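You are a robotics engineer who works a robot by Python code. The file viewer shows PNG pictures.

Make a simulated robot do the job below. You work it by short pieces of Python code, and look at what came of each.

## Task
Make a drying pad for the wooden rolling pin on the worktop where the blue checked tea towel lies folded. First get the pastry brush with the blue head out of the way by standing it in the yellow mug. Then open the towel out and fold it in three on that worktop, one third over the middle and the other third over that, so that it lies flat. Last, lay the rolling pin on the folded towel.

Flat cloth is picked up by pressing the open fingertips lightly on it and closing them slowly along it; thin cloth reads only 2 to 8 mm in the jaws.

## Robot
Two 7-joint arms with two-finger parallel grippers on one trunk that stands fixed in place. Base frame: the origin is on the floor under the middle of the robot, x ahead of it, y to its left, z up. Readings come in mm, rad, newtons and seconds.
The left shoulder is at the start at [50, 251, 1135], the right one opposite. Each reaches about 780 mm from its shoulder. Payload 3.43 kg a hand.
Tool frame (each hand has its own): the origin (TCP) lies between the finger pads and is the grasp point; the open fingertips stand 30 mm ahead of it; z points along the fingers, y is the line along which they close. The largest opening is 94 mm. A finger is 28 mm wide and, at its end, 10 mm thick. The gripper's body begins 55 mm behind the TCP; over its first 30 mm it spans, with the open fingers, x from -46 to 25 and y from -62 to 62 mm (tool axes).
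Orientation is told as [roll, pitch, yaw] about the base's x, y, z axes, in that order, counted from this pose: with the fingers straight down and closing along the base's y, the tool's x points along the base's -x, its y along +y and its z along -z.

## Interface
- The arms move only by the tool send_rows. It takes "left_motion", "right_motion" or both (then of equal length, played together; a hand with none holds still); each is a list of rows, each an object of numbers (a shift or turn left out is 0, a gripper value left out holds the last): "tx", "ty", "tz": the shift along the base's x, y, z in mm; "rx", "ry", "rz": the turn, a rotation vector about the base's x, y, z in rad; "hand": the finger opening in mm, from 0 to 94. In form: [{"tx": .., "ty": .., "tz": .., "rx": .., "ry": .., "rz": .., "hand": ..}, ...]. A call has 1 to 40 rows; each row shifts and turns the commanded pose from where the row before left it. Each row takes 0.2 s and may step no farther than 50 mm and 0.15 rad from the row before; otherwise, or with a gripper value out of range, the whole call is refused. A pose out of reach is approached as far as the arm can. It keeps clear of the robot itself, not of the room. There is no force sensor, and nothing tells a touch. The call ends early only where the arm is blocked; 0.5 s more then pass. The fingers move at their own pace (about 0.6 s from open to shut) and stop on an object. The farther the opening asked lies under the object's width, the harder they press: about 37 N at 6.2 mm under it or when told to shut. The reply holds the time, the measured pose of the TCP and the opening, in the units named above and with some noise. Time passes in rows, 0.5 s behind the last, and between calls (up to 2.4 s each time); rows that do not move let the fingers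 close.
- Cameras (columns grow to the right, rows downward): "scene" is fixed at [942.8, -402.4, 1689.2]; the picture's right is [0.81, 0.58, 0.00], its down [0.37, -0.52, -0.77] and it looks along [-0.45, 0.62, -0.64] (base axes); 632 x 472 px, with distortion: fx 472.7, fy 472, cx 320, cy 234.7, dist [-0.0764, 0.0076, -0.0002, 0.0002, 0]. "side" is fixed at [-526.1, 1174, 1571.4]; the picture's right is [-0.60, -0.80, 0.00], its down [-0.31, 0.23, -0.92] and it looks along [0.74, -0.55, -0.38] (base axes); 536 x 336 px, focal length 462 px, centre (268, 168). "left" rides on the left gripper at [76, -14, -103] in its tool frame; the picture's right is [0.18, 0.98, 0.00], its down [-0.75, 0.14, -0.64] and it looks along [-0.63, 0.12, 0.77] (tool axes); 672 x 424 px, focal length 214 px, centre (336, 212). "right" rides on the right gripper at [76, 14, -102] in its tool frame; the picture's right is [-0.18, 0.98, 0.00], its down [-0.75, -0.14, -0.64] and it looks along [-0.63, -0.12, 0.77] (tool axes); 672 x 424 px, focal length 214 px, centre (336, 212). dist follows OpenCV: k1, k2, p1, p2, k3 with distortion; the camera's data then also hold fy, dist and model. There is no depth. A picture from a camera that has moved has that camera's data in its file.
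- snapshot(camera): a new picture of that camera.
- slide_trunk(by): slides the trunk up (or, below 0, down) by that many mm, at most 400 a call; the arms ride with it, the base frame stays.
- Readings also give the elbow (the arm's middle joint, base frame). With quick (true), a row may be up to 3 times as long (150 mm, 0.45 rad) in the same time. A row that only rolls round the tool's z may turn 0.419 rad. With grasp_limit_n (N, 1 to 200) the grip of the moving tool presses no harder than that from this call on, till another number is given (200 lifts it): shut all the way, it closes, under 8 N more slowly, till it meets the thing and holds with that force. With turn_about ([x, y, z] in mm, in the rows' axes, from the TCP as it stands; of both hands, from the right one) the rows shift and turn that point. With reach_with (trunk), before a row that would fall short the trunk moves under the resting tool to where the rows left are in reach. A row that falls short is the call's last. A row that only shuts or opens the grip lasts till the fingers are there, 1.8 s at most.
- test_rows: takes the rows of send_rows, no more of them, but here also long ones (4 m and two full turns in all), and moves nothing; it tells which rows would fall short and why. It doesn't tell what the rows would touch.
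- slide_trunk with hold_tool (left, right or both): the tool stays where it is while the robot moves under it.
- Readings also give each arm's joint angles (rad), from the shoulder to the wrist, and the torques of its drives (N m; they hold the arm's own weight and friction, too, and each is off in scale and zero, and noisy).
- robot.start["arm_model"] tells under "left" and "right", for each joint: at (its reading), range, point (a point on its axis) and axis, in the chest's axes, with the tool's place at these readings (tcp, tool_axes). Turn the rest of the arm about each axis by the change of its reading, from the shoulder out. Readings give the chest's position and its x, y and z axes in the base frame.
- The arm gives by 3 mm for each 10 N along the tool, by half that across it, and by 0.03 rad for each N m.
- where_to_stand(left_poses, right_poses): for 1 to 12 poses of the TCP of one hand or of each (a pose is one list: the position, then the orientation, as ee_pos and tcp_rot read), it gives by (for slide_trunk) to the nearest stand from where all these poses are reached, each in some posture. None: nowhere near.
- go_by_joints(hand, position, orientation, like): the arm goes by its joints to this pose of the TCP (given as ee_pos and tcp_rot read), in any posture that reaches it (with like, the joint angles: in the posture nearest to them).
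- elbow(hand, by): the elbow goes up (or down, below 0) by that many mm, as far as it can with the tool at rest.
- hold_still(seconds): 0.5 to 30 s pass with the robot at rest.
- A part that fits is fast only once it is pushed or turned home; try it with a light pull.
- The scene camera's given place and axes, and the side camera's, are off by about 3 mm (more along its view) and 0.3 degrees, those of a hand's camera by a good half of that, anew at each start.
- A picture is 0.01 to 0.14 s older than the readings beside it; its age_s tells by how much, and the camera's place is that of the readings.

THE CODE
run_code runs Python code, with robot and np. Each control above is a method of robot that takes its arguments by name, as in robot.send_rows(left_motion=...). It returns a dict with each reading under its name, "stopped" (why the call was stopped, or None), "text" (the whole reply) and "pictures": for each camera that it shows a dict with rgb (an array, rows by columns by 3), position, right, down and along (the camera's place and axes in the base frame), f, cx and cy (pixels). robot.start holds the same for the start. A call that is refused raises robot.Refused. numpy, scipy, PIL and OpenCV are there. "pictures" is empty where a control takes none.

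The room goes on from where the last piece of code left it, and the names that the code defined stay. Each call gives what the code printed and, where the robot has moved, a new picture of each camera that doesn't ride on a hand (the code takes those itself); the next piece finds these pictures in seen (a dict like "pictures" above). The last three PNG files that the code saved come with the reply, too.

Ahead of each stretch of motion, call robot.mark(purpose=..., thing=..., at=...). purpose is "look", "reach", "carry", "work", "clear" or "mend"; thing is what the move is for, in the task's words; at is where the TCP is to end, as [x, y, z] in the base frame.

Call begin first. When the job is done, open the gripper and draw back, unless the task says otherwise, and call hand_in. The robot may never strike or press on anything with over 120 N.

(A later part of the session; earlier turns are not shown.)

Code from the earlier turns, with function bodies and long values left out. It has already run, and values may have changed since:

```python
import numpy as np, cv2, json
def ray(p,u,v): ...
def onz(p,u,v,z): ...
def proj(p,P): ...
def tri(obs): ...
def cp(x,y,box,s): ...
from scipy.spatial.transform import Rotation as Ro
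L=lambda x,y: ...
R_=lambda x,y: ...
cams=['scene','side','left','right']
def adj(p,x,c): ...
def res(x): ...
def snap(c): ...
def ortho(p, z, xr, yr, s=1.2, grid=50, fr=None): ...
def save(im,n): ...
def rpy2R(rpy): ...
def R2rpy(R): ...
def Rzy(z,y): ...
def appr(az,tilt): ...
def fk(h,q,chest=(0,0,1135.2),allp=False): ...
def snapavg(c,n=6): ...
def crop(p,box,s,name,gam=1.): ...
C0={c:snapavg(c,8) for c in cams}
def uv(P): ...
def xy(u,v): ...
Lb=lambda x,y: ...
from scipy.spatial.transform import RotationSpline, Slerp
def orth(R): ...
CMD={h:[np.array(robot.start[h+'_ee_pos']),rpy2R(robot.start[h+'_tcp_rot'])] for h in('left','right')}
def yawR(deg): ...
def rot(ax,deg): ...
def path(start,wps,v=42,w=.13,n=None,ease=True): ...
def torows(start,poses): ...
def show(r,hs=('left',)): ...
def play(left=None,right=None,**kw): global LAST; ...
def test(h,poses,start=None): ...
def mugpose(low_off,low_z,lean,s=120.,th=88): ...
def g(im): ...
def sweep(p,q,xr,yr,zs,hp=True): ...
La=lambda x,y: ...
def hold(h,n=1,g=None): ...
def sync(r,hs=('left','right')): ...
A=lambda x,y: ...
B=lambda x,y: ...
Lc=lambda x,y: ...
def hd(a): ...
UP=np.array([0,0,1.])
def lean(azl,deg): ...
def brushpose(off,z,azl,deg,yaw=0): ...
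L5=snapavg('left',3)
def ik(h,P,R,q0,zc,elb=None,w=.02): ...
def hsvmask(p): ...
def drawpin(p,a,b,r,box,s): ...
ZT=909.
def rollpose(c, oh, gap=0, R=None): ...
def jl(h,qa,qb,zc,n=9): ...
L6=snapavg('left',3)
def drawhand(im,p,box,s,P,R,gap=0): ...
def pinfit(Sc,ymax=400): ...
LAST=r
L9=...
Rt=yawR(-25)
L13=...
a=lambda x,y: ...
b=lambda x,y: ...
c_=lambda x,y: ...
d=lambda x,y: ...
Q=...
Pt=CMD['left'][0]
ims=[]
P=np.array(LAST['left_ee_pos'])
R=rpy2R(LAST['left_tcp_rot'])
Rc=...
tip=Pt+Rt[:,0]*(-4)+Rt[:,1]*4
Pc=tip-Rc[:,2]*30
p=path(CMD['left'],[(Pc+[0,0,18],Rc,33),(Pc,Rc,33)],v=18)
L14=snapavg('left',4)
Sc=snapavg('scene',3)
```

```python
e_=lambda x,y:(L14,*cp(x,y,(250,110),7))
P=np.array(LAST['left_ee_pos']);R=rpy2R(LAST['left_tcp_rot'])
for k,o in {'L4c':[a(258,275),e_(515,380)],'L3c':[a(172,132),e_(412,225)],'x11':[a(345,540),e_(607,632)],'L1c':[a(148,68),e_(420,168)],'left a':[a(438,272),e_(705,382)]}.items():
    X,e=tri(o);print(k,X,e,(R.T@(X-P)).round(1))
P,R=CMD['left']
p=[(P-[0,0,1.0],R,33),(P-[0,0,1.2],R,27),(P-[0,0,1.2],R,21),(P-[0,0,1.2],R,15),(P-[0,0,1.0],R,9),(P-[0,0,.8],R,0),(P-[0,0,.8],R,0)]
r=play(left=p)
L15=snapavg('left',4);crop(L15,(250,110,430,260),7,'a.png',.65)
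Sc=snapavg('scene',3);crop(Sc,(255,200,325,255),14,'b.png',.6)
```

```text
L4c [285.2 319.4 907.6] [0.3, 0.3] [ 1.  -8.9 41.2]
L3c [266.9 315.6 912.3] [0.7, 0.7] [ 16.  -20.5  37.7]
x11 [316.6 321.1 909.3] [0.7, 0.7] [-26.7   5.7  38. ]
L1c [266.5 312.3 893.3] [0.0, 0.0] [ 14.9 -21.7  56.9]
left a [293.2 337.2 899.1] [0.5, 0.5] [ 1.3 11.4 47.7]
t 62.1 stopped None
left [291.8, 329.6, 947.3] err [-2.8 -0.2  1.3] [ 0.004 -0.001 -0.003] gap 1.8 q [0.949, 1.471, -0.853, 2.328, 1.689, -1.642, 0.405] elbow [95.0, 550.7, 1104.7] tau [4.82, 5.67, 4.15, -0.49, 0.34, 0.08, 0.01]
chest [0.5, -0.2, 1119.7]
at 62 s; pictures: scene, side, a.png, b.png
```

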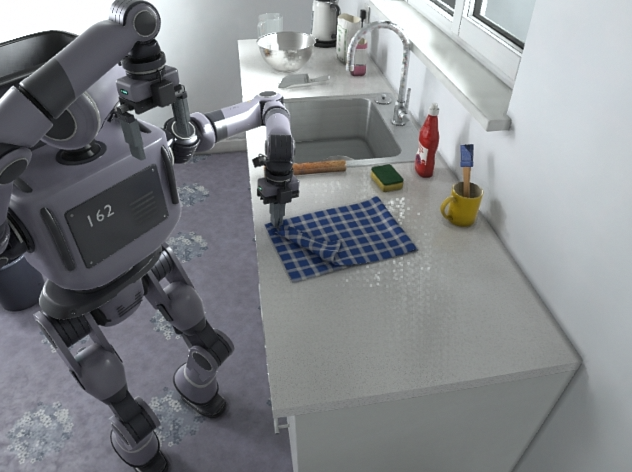

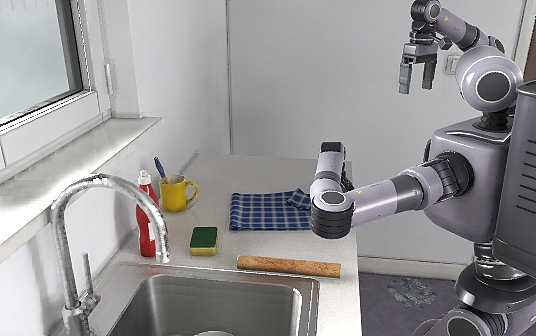

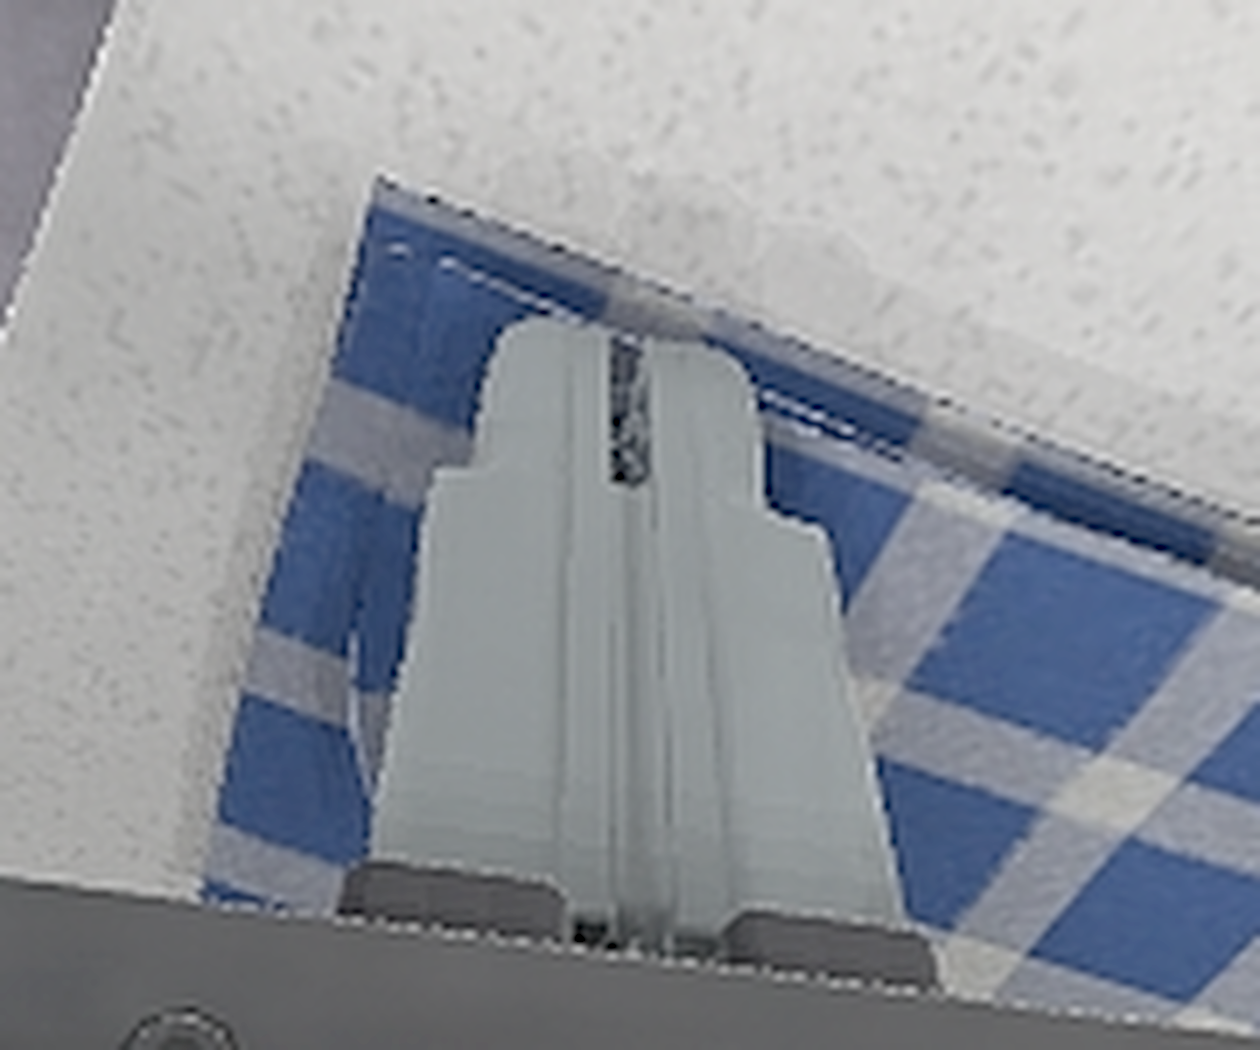

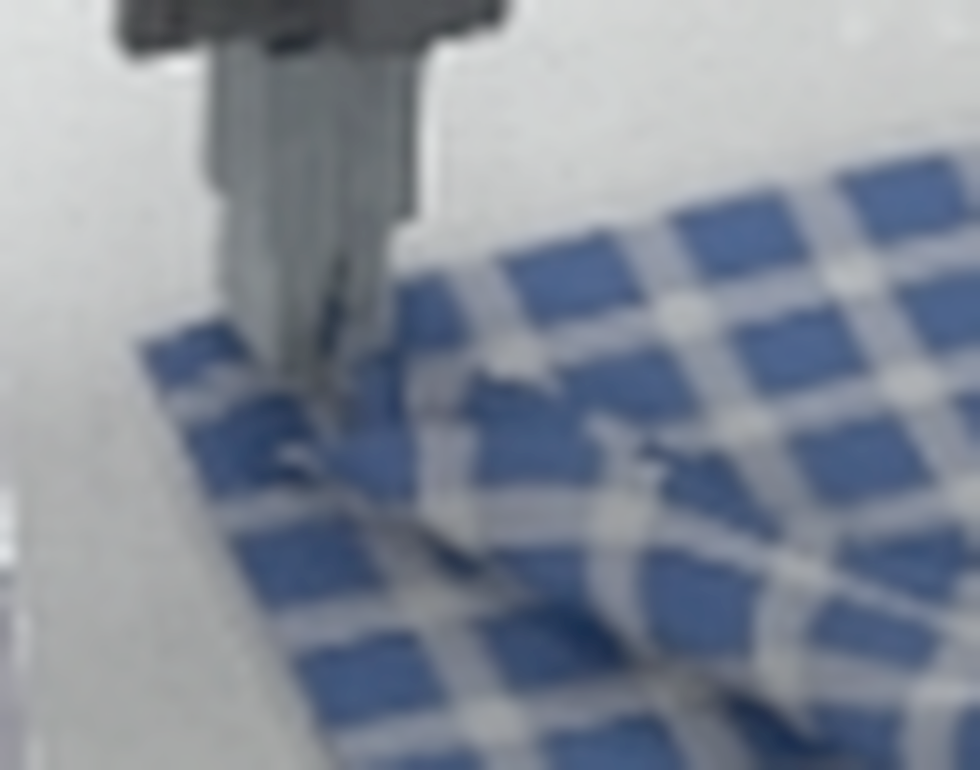

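```python
robot.mark(purpose='work',thing='blue checked tea towel: lift it by one corner so that it opens out',at=[420,260,1560])
print(LAST['trunk travel left (down, up)'] if 'trunk travel left (down, up)' in LAST else '')
r=robot.slide_trunk(by=92);LAST=r;sync(r);show(r,('left','right'))
L16=snapavg('left',2);crop(L16,(150,60,550,300),3,'a.png',.7)
Sc=snapavg('scene',3);crop(Sc,(245,150,425,290),6,'b.png',.7)
```

```text
[-332.0, 100.0]
t 63.8 stopped None
left [292.5, 330.0, 1039.8] err [0. 0. 0.] [0. 0. 0.] gap 1.8 q [1.019, 1.477, -0.913, 2.327, 1.702, -1.646, 0.405] elbow [96.6, 545.2, 1194.9] tau [5.45, 4.93, 4.37, -0.54, 0.44, 0.06, 0.14]
right [274.6, 52.6, 1391.2] err [0. 0. 0.] [0. 0. 0.] gap 93.8 q [2.519, -0.11, -1.431, 1.019, -0.707, 2.0, -1.738] elbow [219.2, -199.9, 1446.2] tau [8.12, 4.87, 3.79, -3.62, 0.1, 0.08, -0.04]
chest [-0.3, -0.8, 1206.8]
at 64 s; pictures: scene, side, a.png, b.png
```

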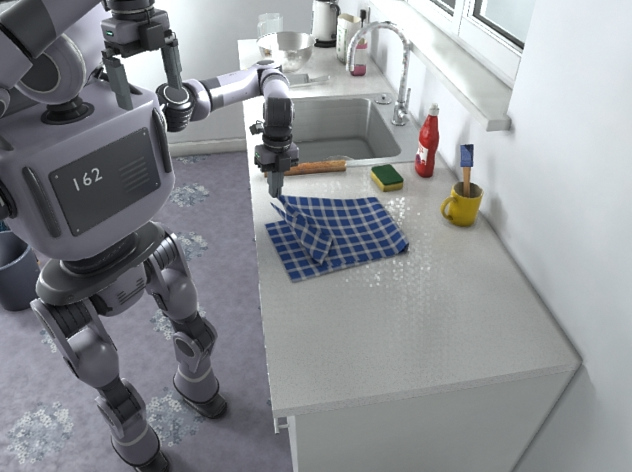

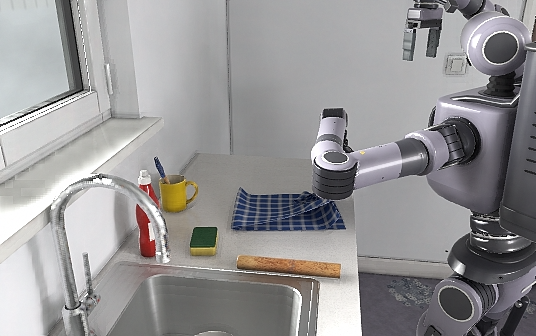

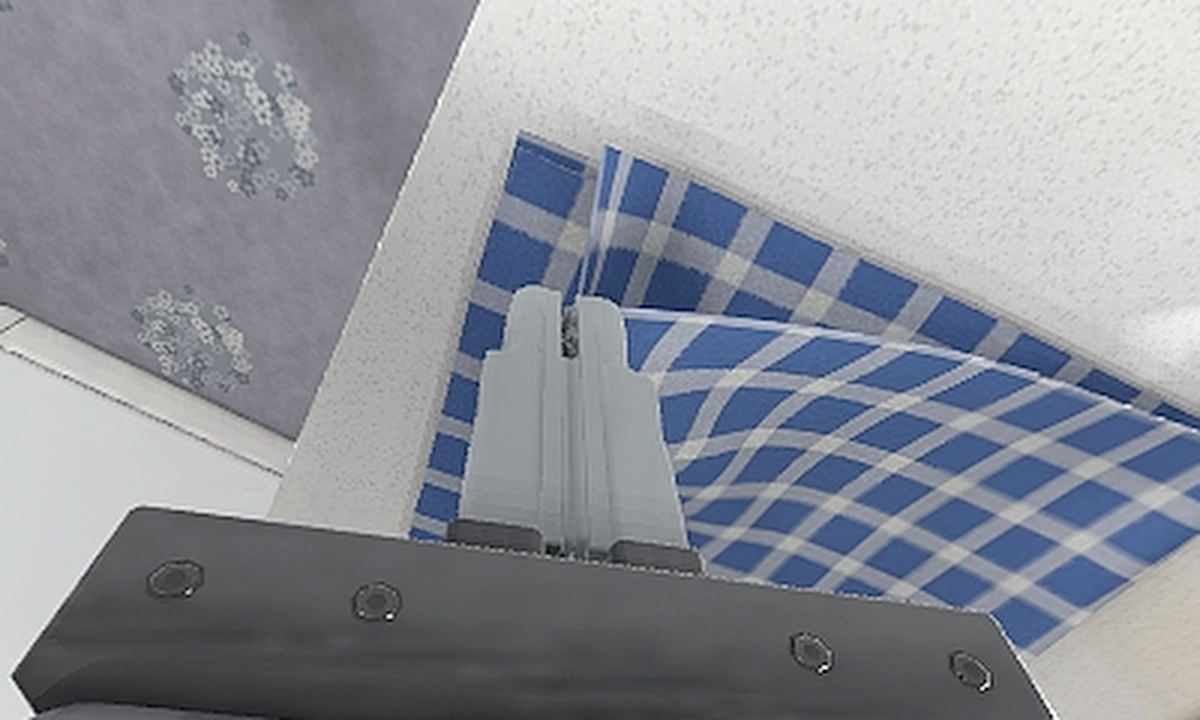

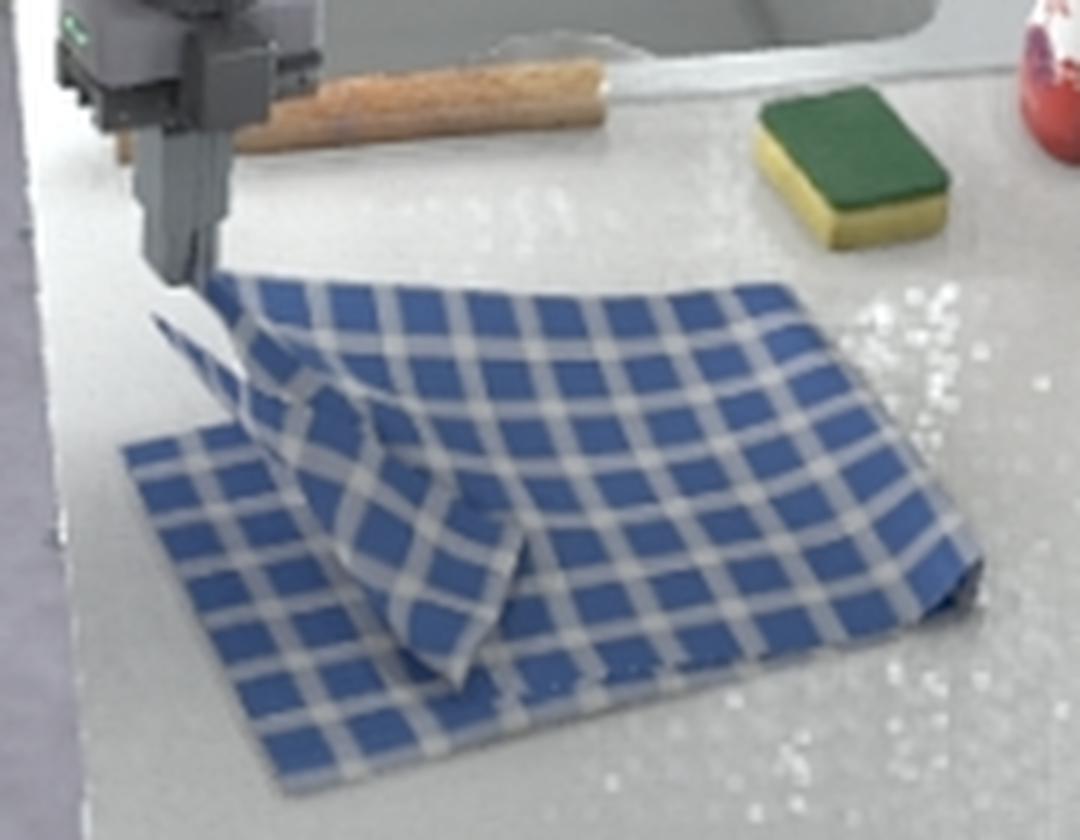

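```python
Rhang=Rzy(appr(0,90),UP)
Rm=Slerp([0,1],Ro.from_matrix([CMD['left'][1],Rhang]))
pl=path(CMD['left'],[([350,320,1200],Rm(.35).as_matrix()),([400,290,1400],Rm(.8).as_matrix())],v=36,w=.12)
t=test('left',pl+[(np.array([420,260,1560.]),Rhang,None)])
if 'every row' in t['text']:
    r=play(left=pl)
    Sc=snapavg('scene',3);crop(Sc,(200,20,480,300),4,'b.png',.7)
    Rr1=snapavg('right',2);L17=snapavg('left',2);save(np.vstack([crop(L17,(0,0,672,424),1.5,None,.8),crop(Rr1,(0,0,672,424),1.5,None,.8)]),'a.png')
```

```text
16 every row is in reach
t 67.8 stopped None
left [401.4, 288.9, 1398.6] err [ 1.4 -1.1 -1.4] [-0.003  0.002  0.005] gap 1.8 q [2.121, 1.054, -1.086, 2.19, 1.145, -1.759, -0.326] elbow [181.6, 500.9, 1300.3] tau [6.42, -3.93, 3.09, -3.99, -1.31, 0.45, 0.12]
chest [-0.4, -1.0, 1206.6]
at 71 s; pictures: scene, side, b.png, a.png
```

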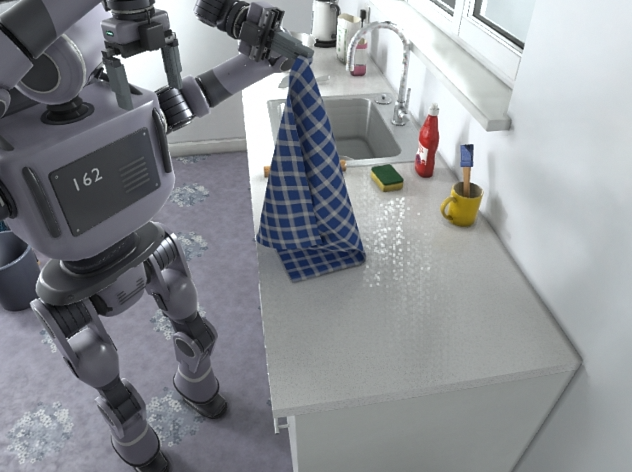

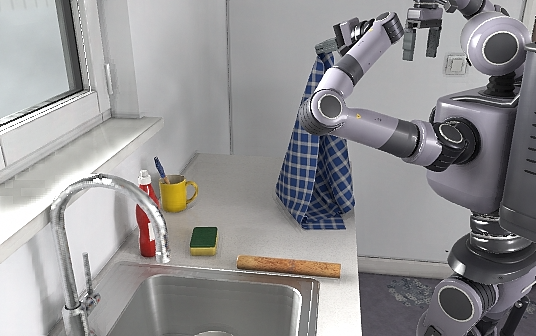

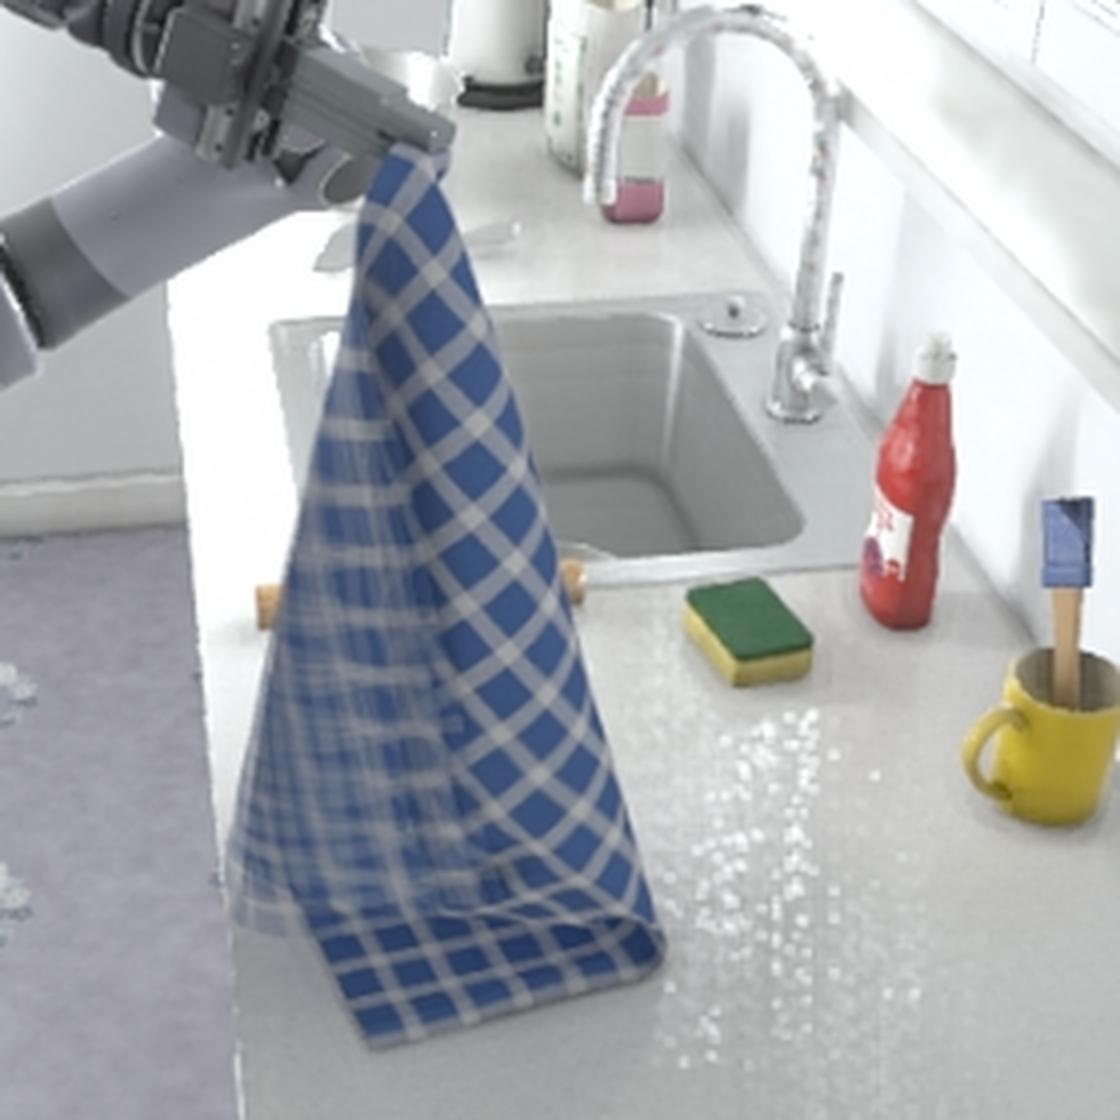

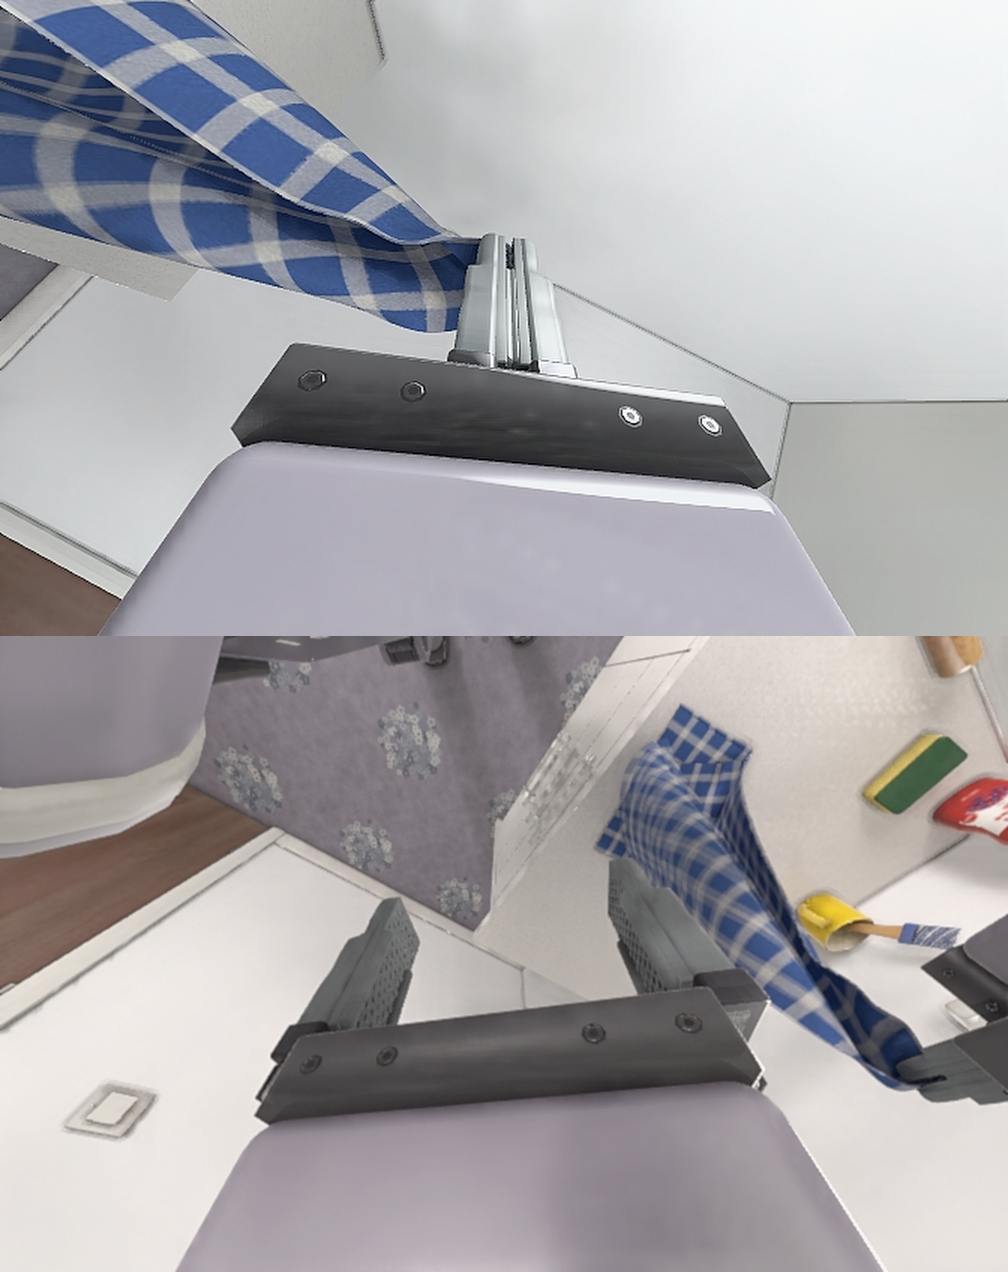

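```python
T1={c:snap(c) for c in cams}
crop(T1['scene'],(235,40,385,295),4,'a.png',.7)
crop(T1['side'],(260,30,380,245),5,'b.png',.7)
crop(T1['right'],(380,30,640,320),4,'c.png',.7)
```

```text
at 74 s; pictures: a.png, b.png, c.png
```

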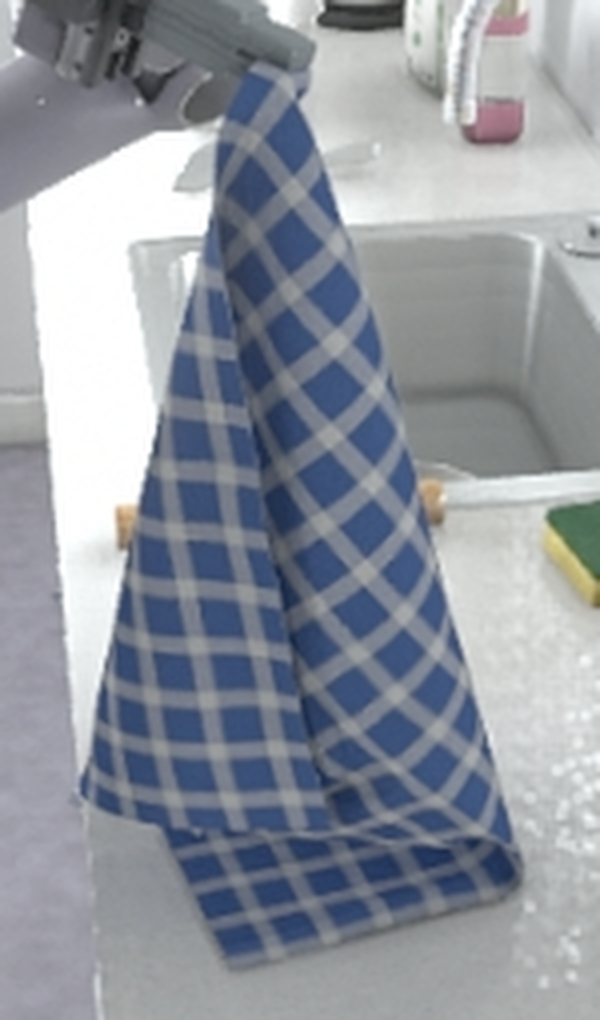

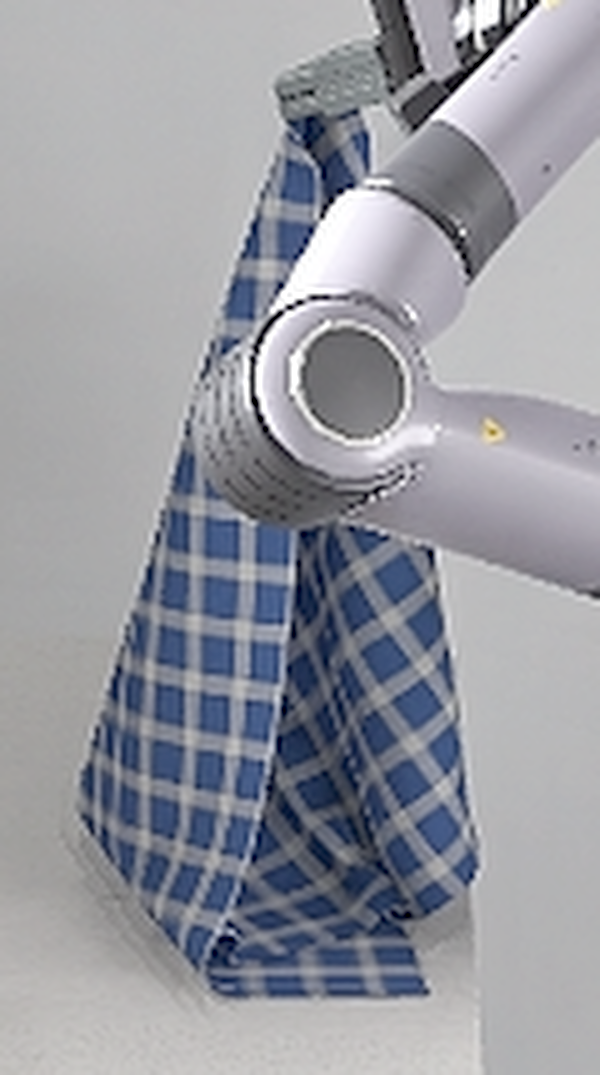

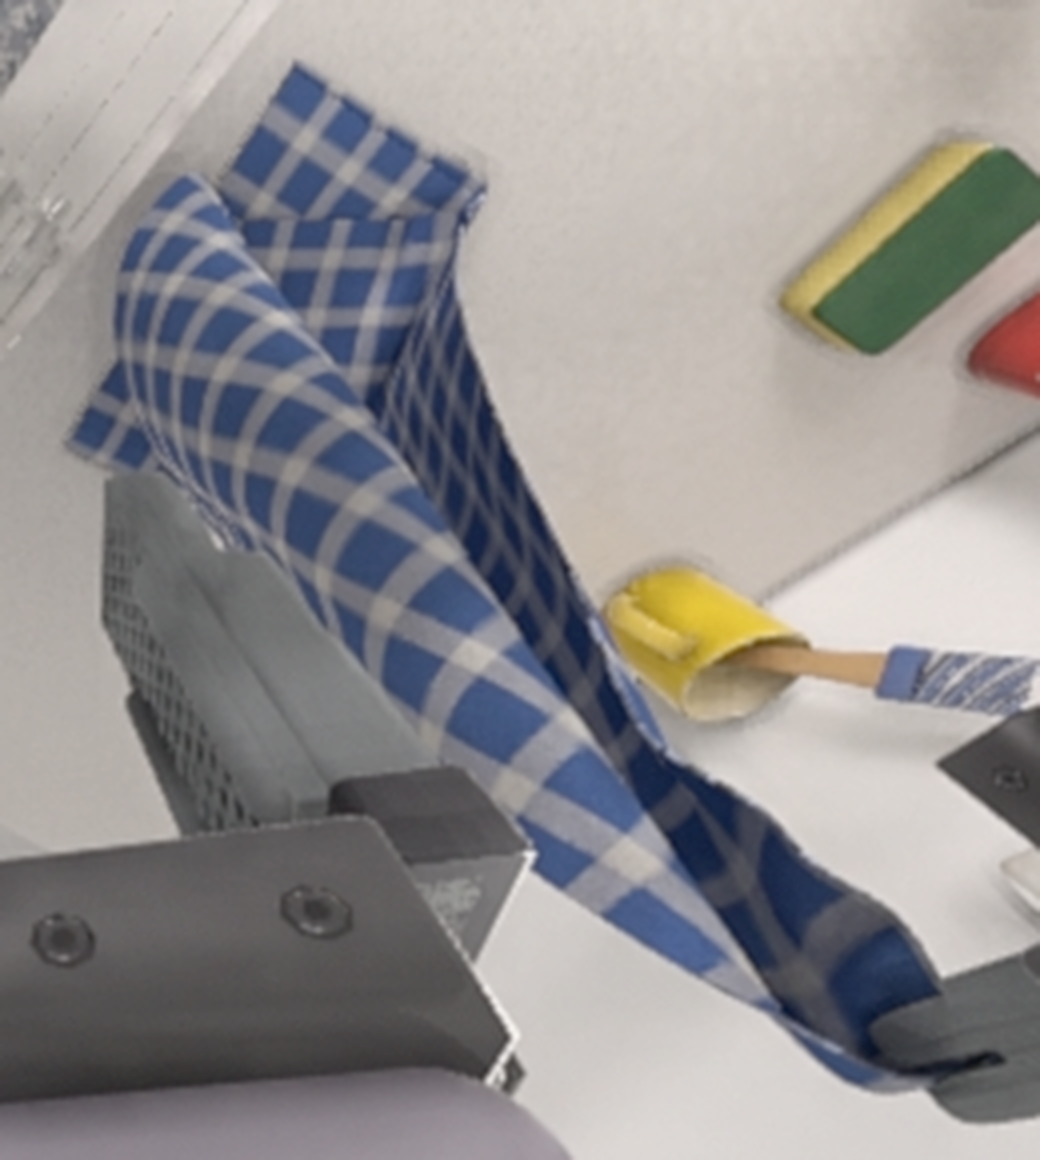

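```python
s_=lambda x,y:(T1['scene'],*cp(x,y,(235,40),4));d_=lambda x,y:(T1['side'],*cp(x,y,(260,30),5));r_=lambda x,y:(T1['right'],*cp(x,y,(380,30),4))
print('corner',tri([s_(80,797),r_(190,172)]),tri([s_(80,797),d_(478,880)]),tri([s_(80,797),d_(405,918)]),tri([s_(80,797),r_(190,172),d_(405,918)]))
print('pleat',tri([s_(330,830),r_(232,550)]),tri([s_(330,830),r_(160,470)]),tri([s_(330,830),d_(478,880)]))
print('fold end',tri([s_(522,880),d_(80,810)]))
# epipolar line of the scene corner in the other views
for cam,box,sc,nm in(('side',(260,30,380,245),5,'a.png'),('right',(380,30,640,320),4,'b.png')):
    im=crop(T1[cam],box,sc,None,.7).copy()
    for q,col in(((80,797),(255,0,0)),((330,830),(0,255,0)),((200,832),(255,255,0))):
        for z in range(920,1100,10):
            X=onz(*s_(*q),z);w=((proj(T1[cam],X)[0]-box[:2]+.5)*sc-.5).round().astype(int)
            cv2.circle(im,tuple(map(int,w)),2,col,-1)
            if z%40==0: cv2.putText(im,str(z),tuple(map(int,w+[4,0])),0,.45,col,1)
    save(im,nm)
```

```text
corner (array([296.7, 246. , 927.5]), [7.6, 7.6]) (array([306.2, 228.1, 939. ]), [0.7, 0.7]) (array([306.8, 257.2, 921.3]), [21.8, 21.8]) (array([304.6, 257.3, 920.5]), [20.3, 3.3, 23.3])
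pleat (array([ 490. ,  253.8, 1004.6]), [17.0, 17.0]) (array([465.1, 247.9, 968.5]), [14.5, 14.5]) (array([385.8, 251. , 927.9]), [74.5, 74.5])
fold end (array([554.6, 338.1, 922.4]), [0.6, 0.6])
at 74 s; pictures: a.png, b.png
```

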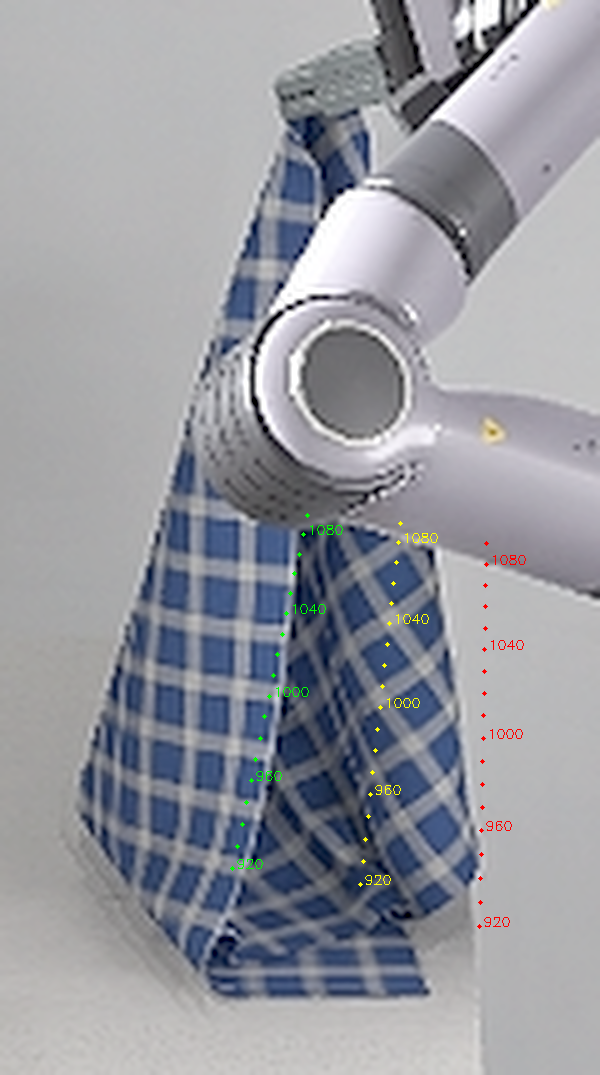

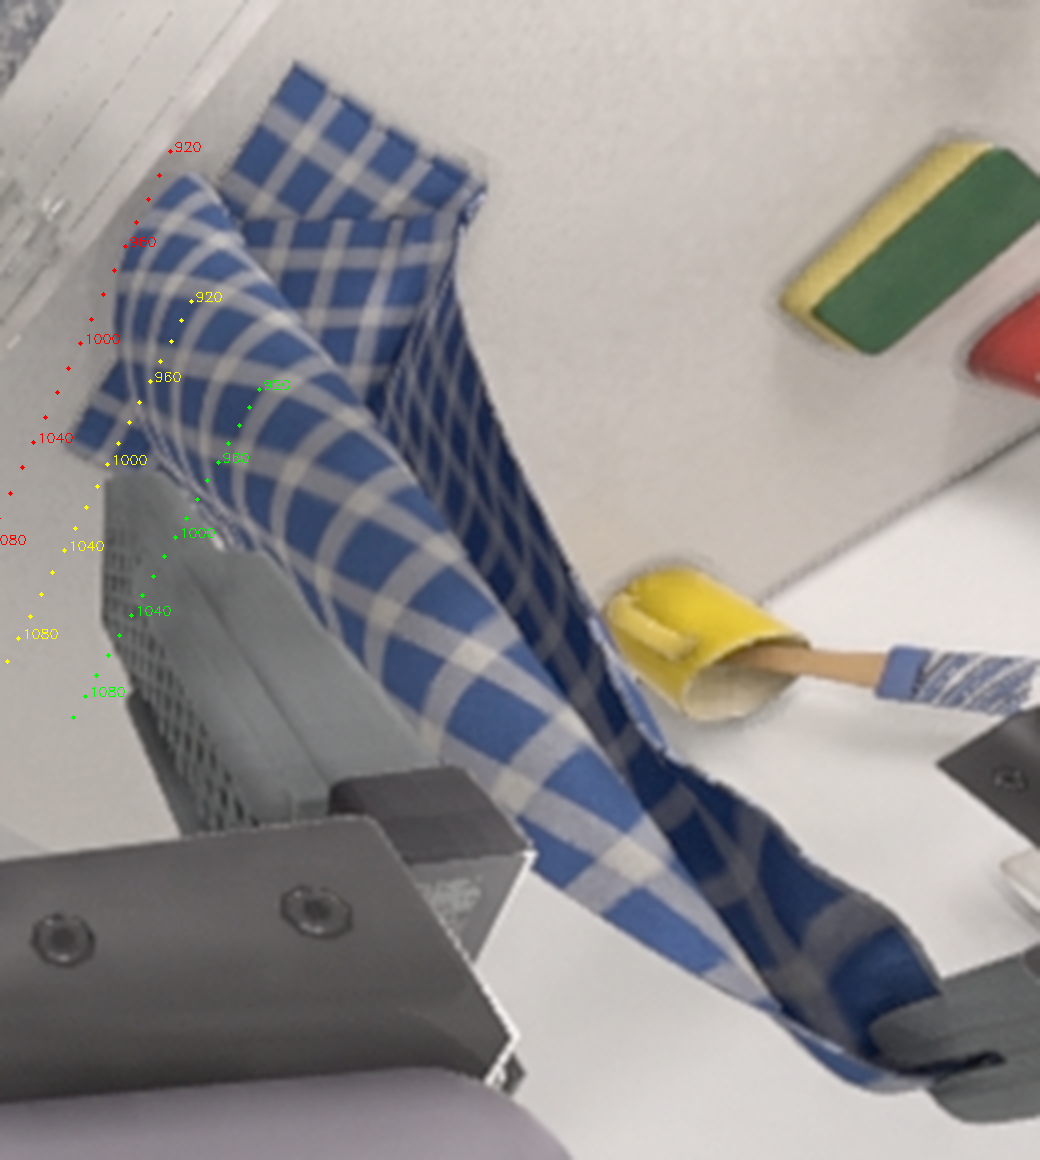

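```python
PSI=33.;e1=hd(PSI-45.5);e2=hd(PSI+44.5);WID=448;TH3=219
NR=np.r_[xy(275,12),ZT];HR=NR-TH3*e1;FR=NR+TH3*e1;HL=HR+WID*e2;NL=NR+WID*e2;FL=FR+WID*e2
for n in'HR NR FR HL NL FL'.split():print(n,eval(n).round(),uv(eval(n)))
def Rzx(z,x):
    z=np.array(z,float);z/=np.linalg.norm(z);x=np.array(x,float);x=x-z*(x@z);x/=np.linalg.norm(x);return np.stack([x,np.cross(z,x),z],1)
def tp(tip,R,d=25): return (np.array(tip,float)-R[:,2]*d,R,None)
right=[tp([430,60,1150],Rzx(appr(95,100),UP)),tp([430,200,1150],Rzx(appr(100,115),UP)),tp([330,130,1350],Rzx(appr(85,100),UP)),tp(HR+UP*680,Rzx(appr(78,95),UP)),
 tp(FR+UP*330,Rzx(appr(55,90),UP)),tp(FR+UP*220,Rzx(appr(55,80),UP-e1*.5)),tp(NR+UP*20,Rzx(appr(60,60),-e1))]
test('right',right)
left=[tp([420,250,1600],Rzy(appr(-50,90),UP)),tp(HL+UP*680,Rzy(appr(10,95),UP)),tp(FL+UP*330,Rzy(appr(10,85),UP)),tp(FL+UP*220,Rzy(appr(10,70),UP)),tp(NL+UP*20,Rzy(appr(0,40),UP))]
test('left',left)
r=robot.test_rows(left_motion=torows(CMD['left'],[left[0],left[0],tp([400,480,1560],Rzy(appr(-10,90),UP))]+left[1:]),right_motion=torows(CMD['right'],right));print(r['text'])
```

```text
HR [223. 168. 909.] [ 458.7 -107.3]
NR [437. 120. 909.] [275.  12.]
FR [651.  73. 909.] [ 91.3 131.3]
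HL [320. 605. 909.] [702.7 268.4]
NL [534. 558. 909.] [519.  387.7]
FL [747. 510. 909.] [335.3 507. ]
7 every row is in reach
5 every row is in reach
every row is in reach
at 74 s; pictures: scene, side
```

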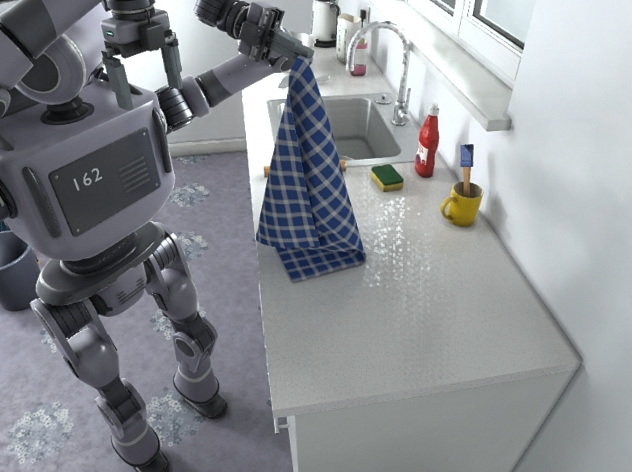

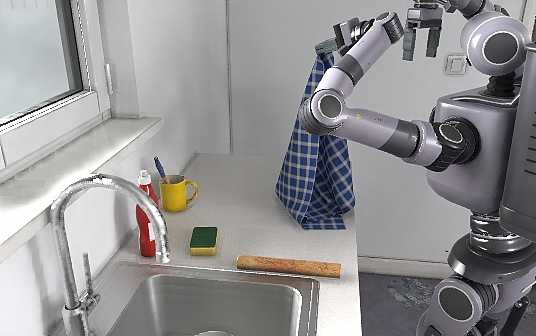

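```python
robot.mark(purpose='reach',thing='blue checked tea towel, the second corner of the held edge',at=[440,190,1150])
Rl=Rzy(appr(-60,88),UP)
pl=path(CMD['left'],[tp([425,255,1590],Rl)[:2]],n=19)
Rrd=Rzx(appr(100,95),UP)
pr=path(CMD['right'],[(np.array([360,10,1280.]),Slerp([0,1],Ro.from_matrix([CMD['right'][1],Rrd]))(.55).as_matrix(),80),(*tp([445,50,1160],Rrd)[:2],70)],n=19)
t=robot.test_rows(left_motion=torows(CMD['left'],pl),right_motion=torows(CMD['right'],pr));print(t['text'],max(np.linalg.norm([a['rx'],a['ry'],a['rz']]) for a in torows(CMD['right'],pr)))
if 'every row' in t['text']:
    r=play(left=pl,right=pr)
    T2={c:snap(c) for c in('scene','side','right')}
    save(np.hstack([crop(T2['scene'],(220,0,400,290),3,None,.7),crop(T2['side'],(250,0,400,290),3,None,.7)]),'a.png')
    crop(T2['right'],(0,0,672,424),2,'c.png',.7)
```

```text
every row is in reach 0.11660518349169675
t 78.4 stopped None
left [412.1, 275.4, 1590.1] err [-0.4 -1.2 -0.8] [-0.     0.002 -0.004] gap 1.8 q [2.065, 0.831, -0.705, 1.194, 2.075, -1.351, -1.745] elbow [227.7, 459.6, 1321.9] tau [7.52, -4.08, 2.19, 0.57, 0.32, 1.14, 0.09]
right [450.7, 25.3, 1158.8] err [ 1.4 -0.2  1. ] [-0.    -0.008 -0.   ] gap 69.9 q [1.285, 0.545, -1.379, 1.545, -0.157, 0.775, -1.62] elbow [303.6, -389.5, 1139.1] tau [13.0, 0.69, 7.29, 1.77, 0.66, -0.07, -0.03]
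chest [0.4, 0.1, 1209.6]
at 80 s; pictures: scene, side, a.png, c.png
```

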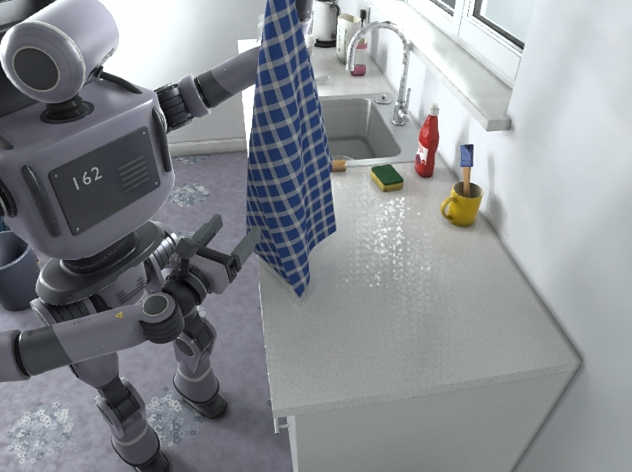

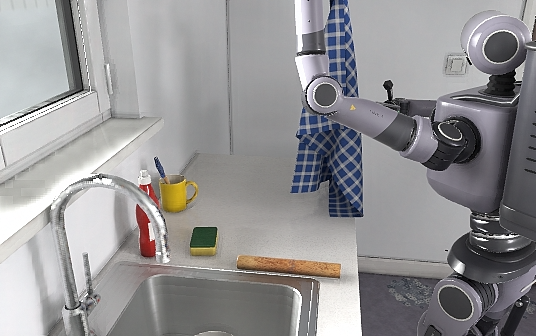

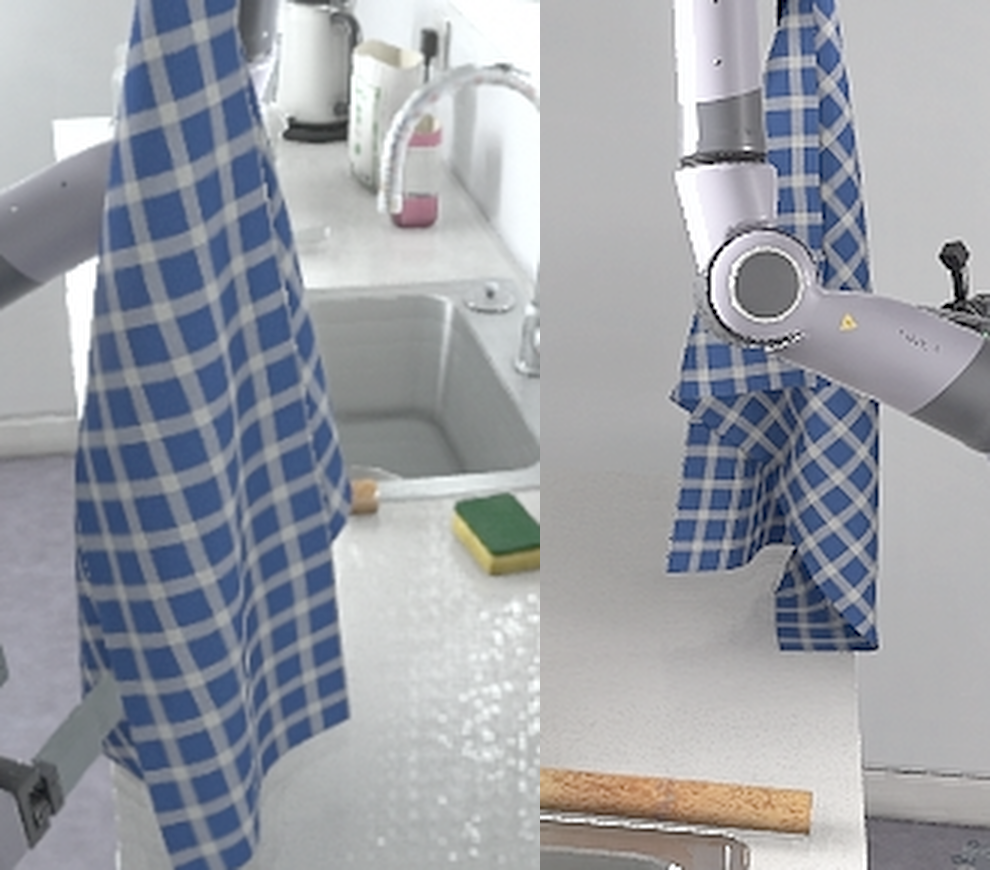

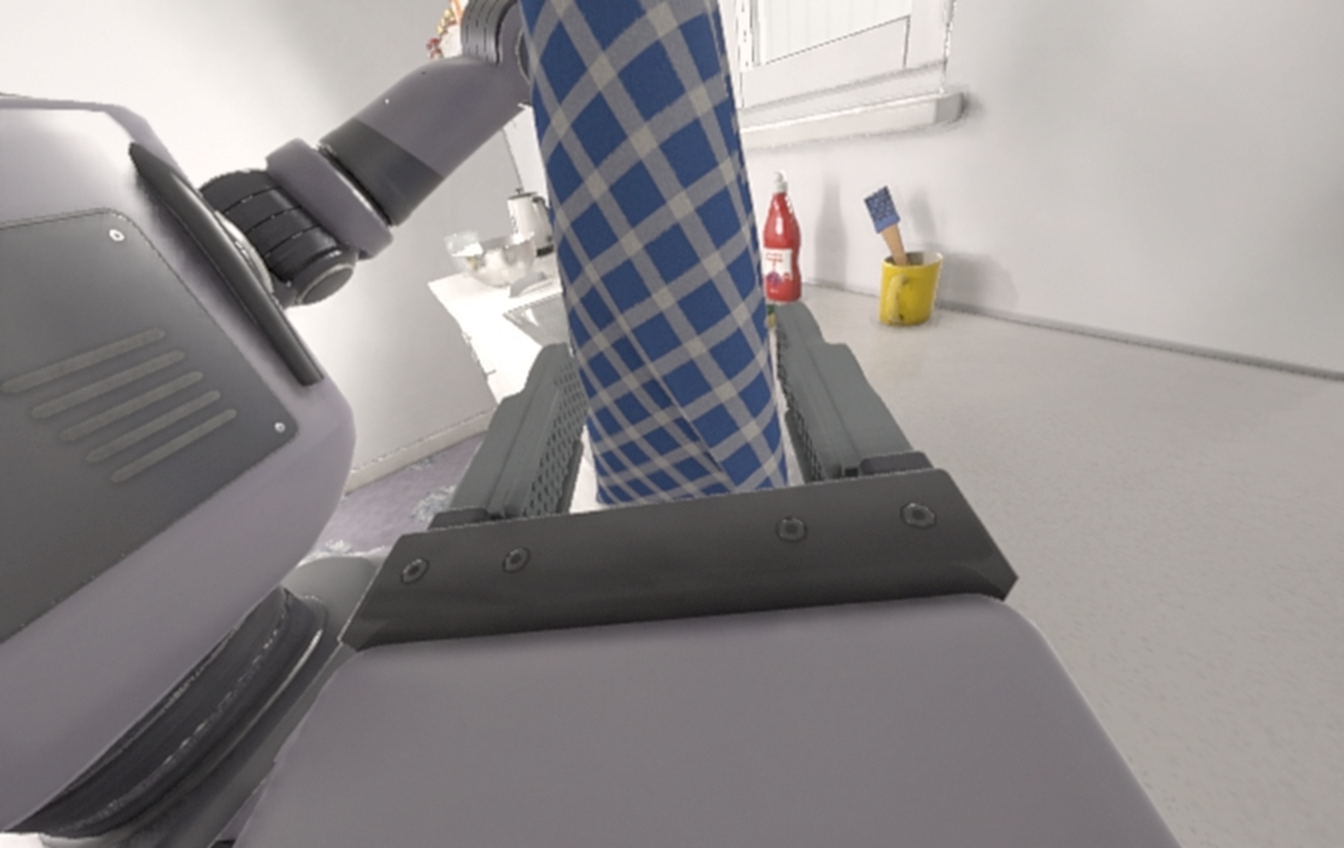

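```python
T2={c:snap(c) for c in cams}
save(np.hstack([crop(T2['scene'],(230,0,360,310),4,None,.7)[:1150],crop(T2['side'],(275,0,385,230),5,None,.7)]),'a.png')
crop(T2['left'],(0,0,672,424),2,'b.png',.7)
crop(T2['right'],(220,0,460,270),4,'c.png',.7)
```

```text
at 83 s; pictures: a.png, b.png, c.png
```

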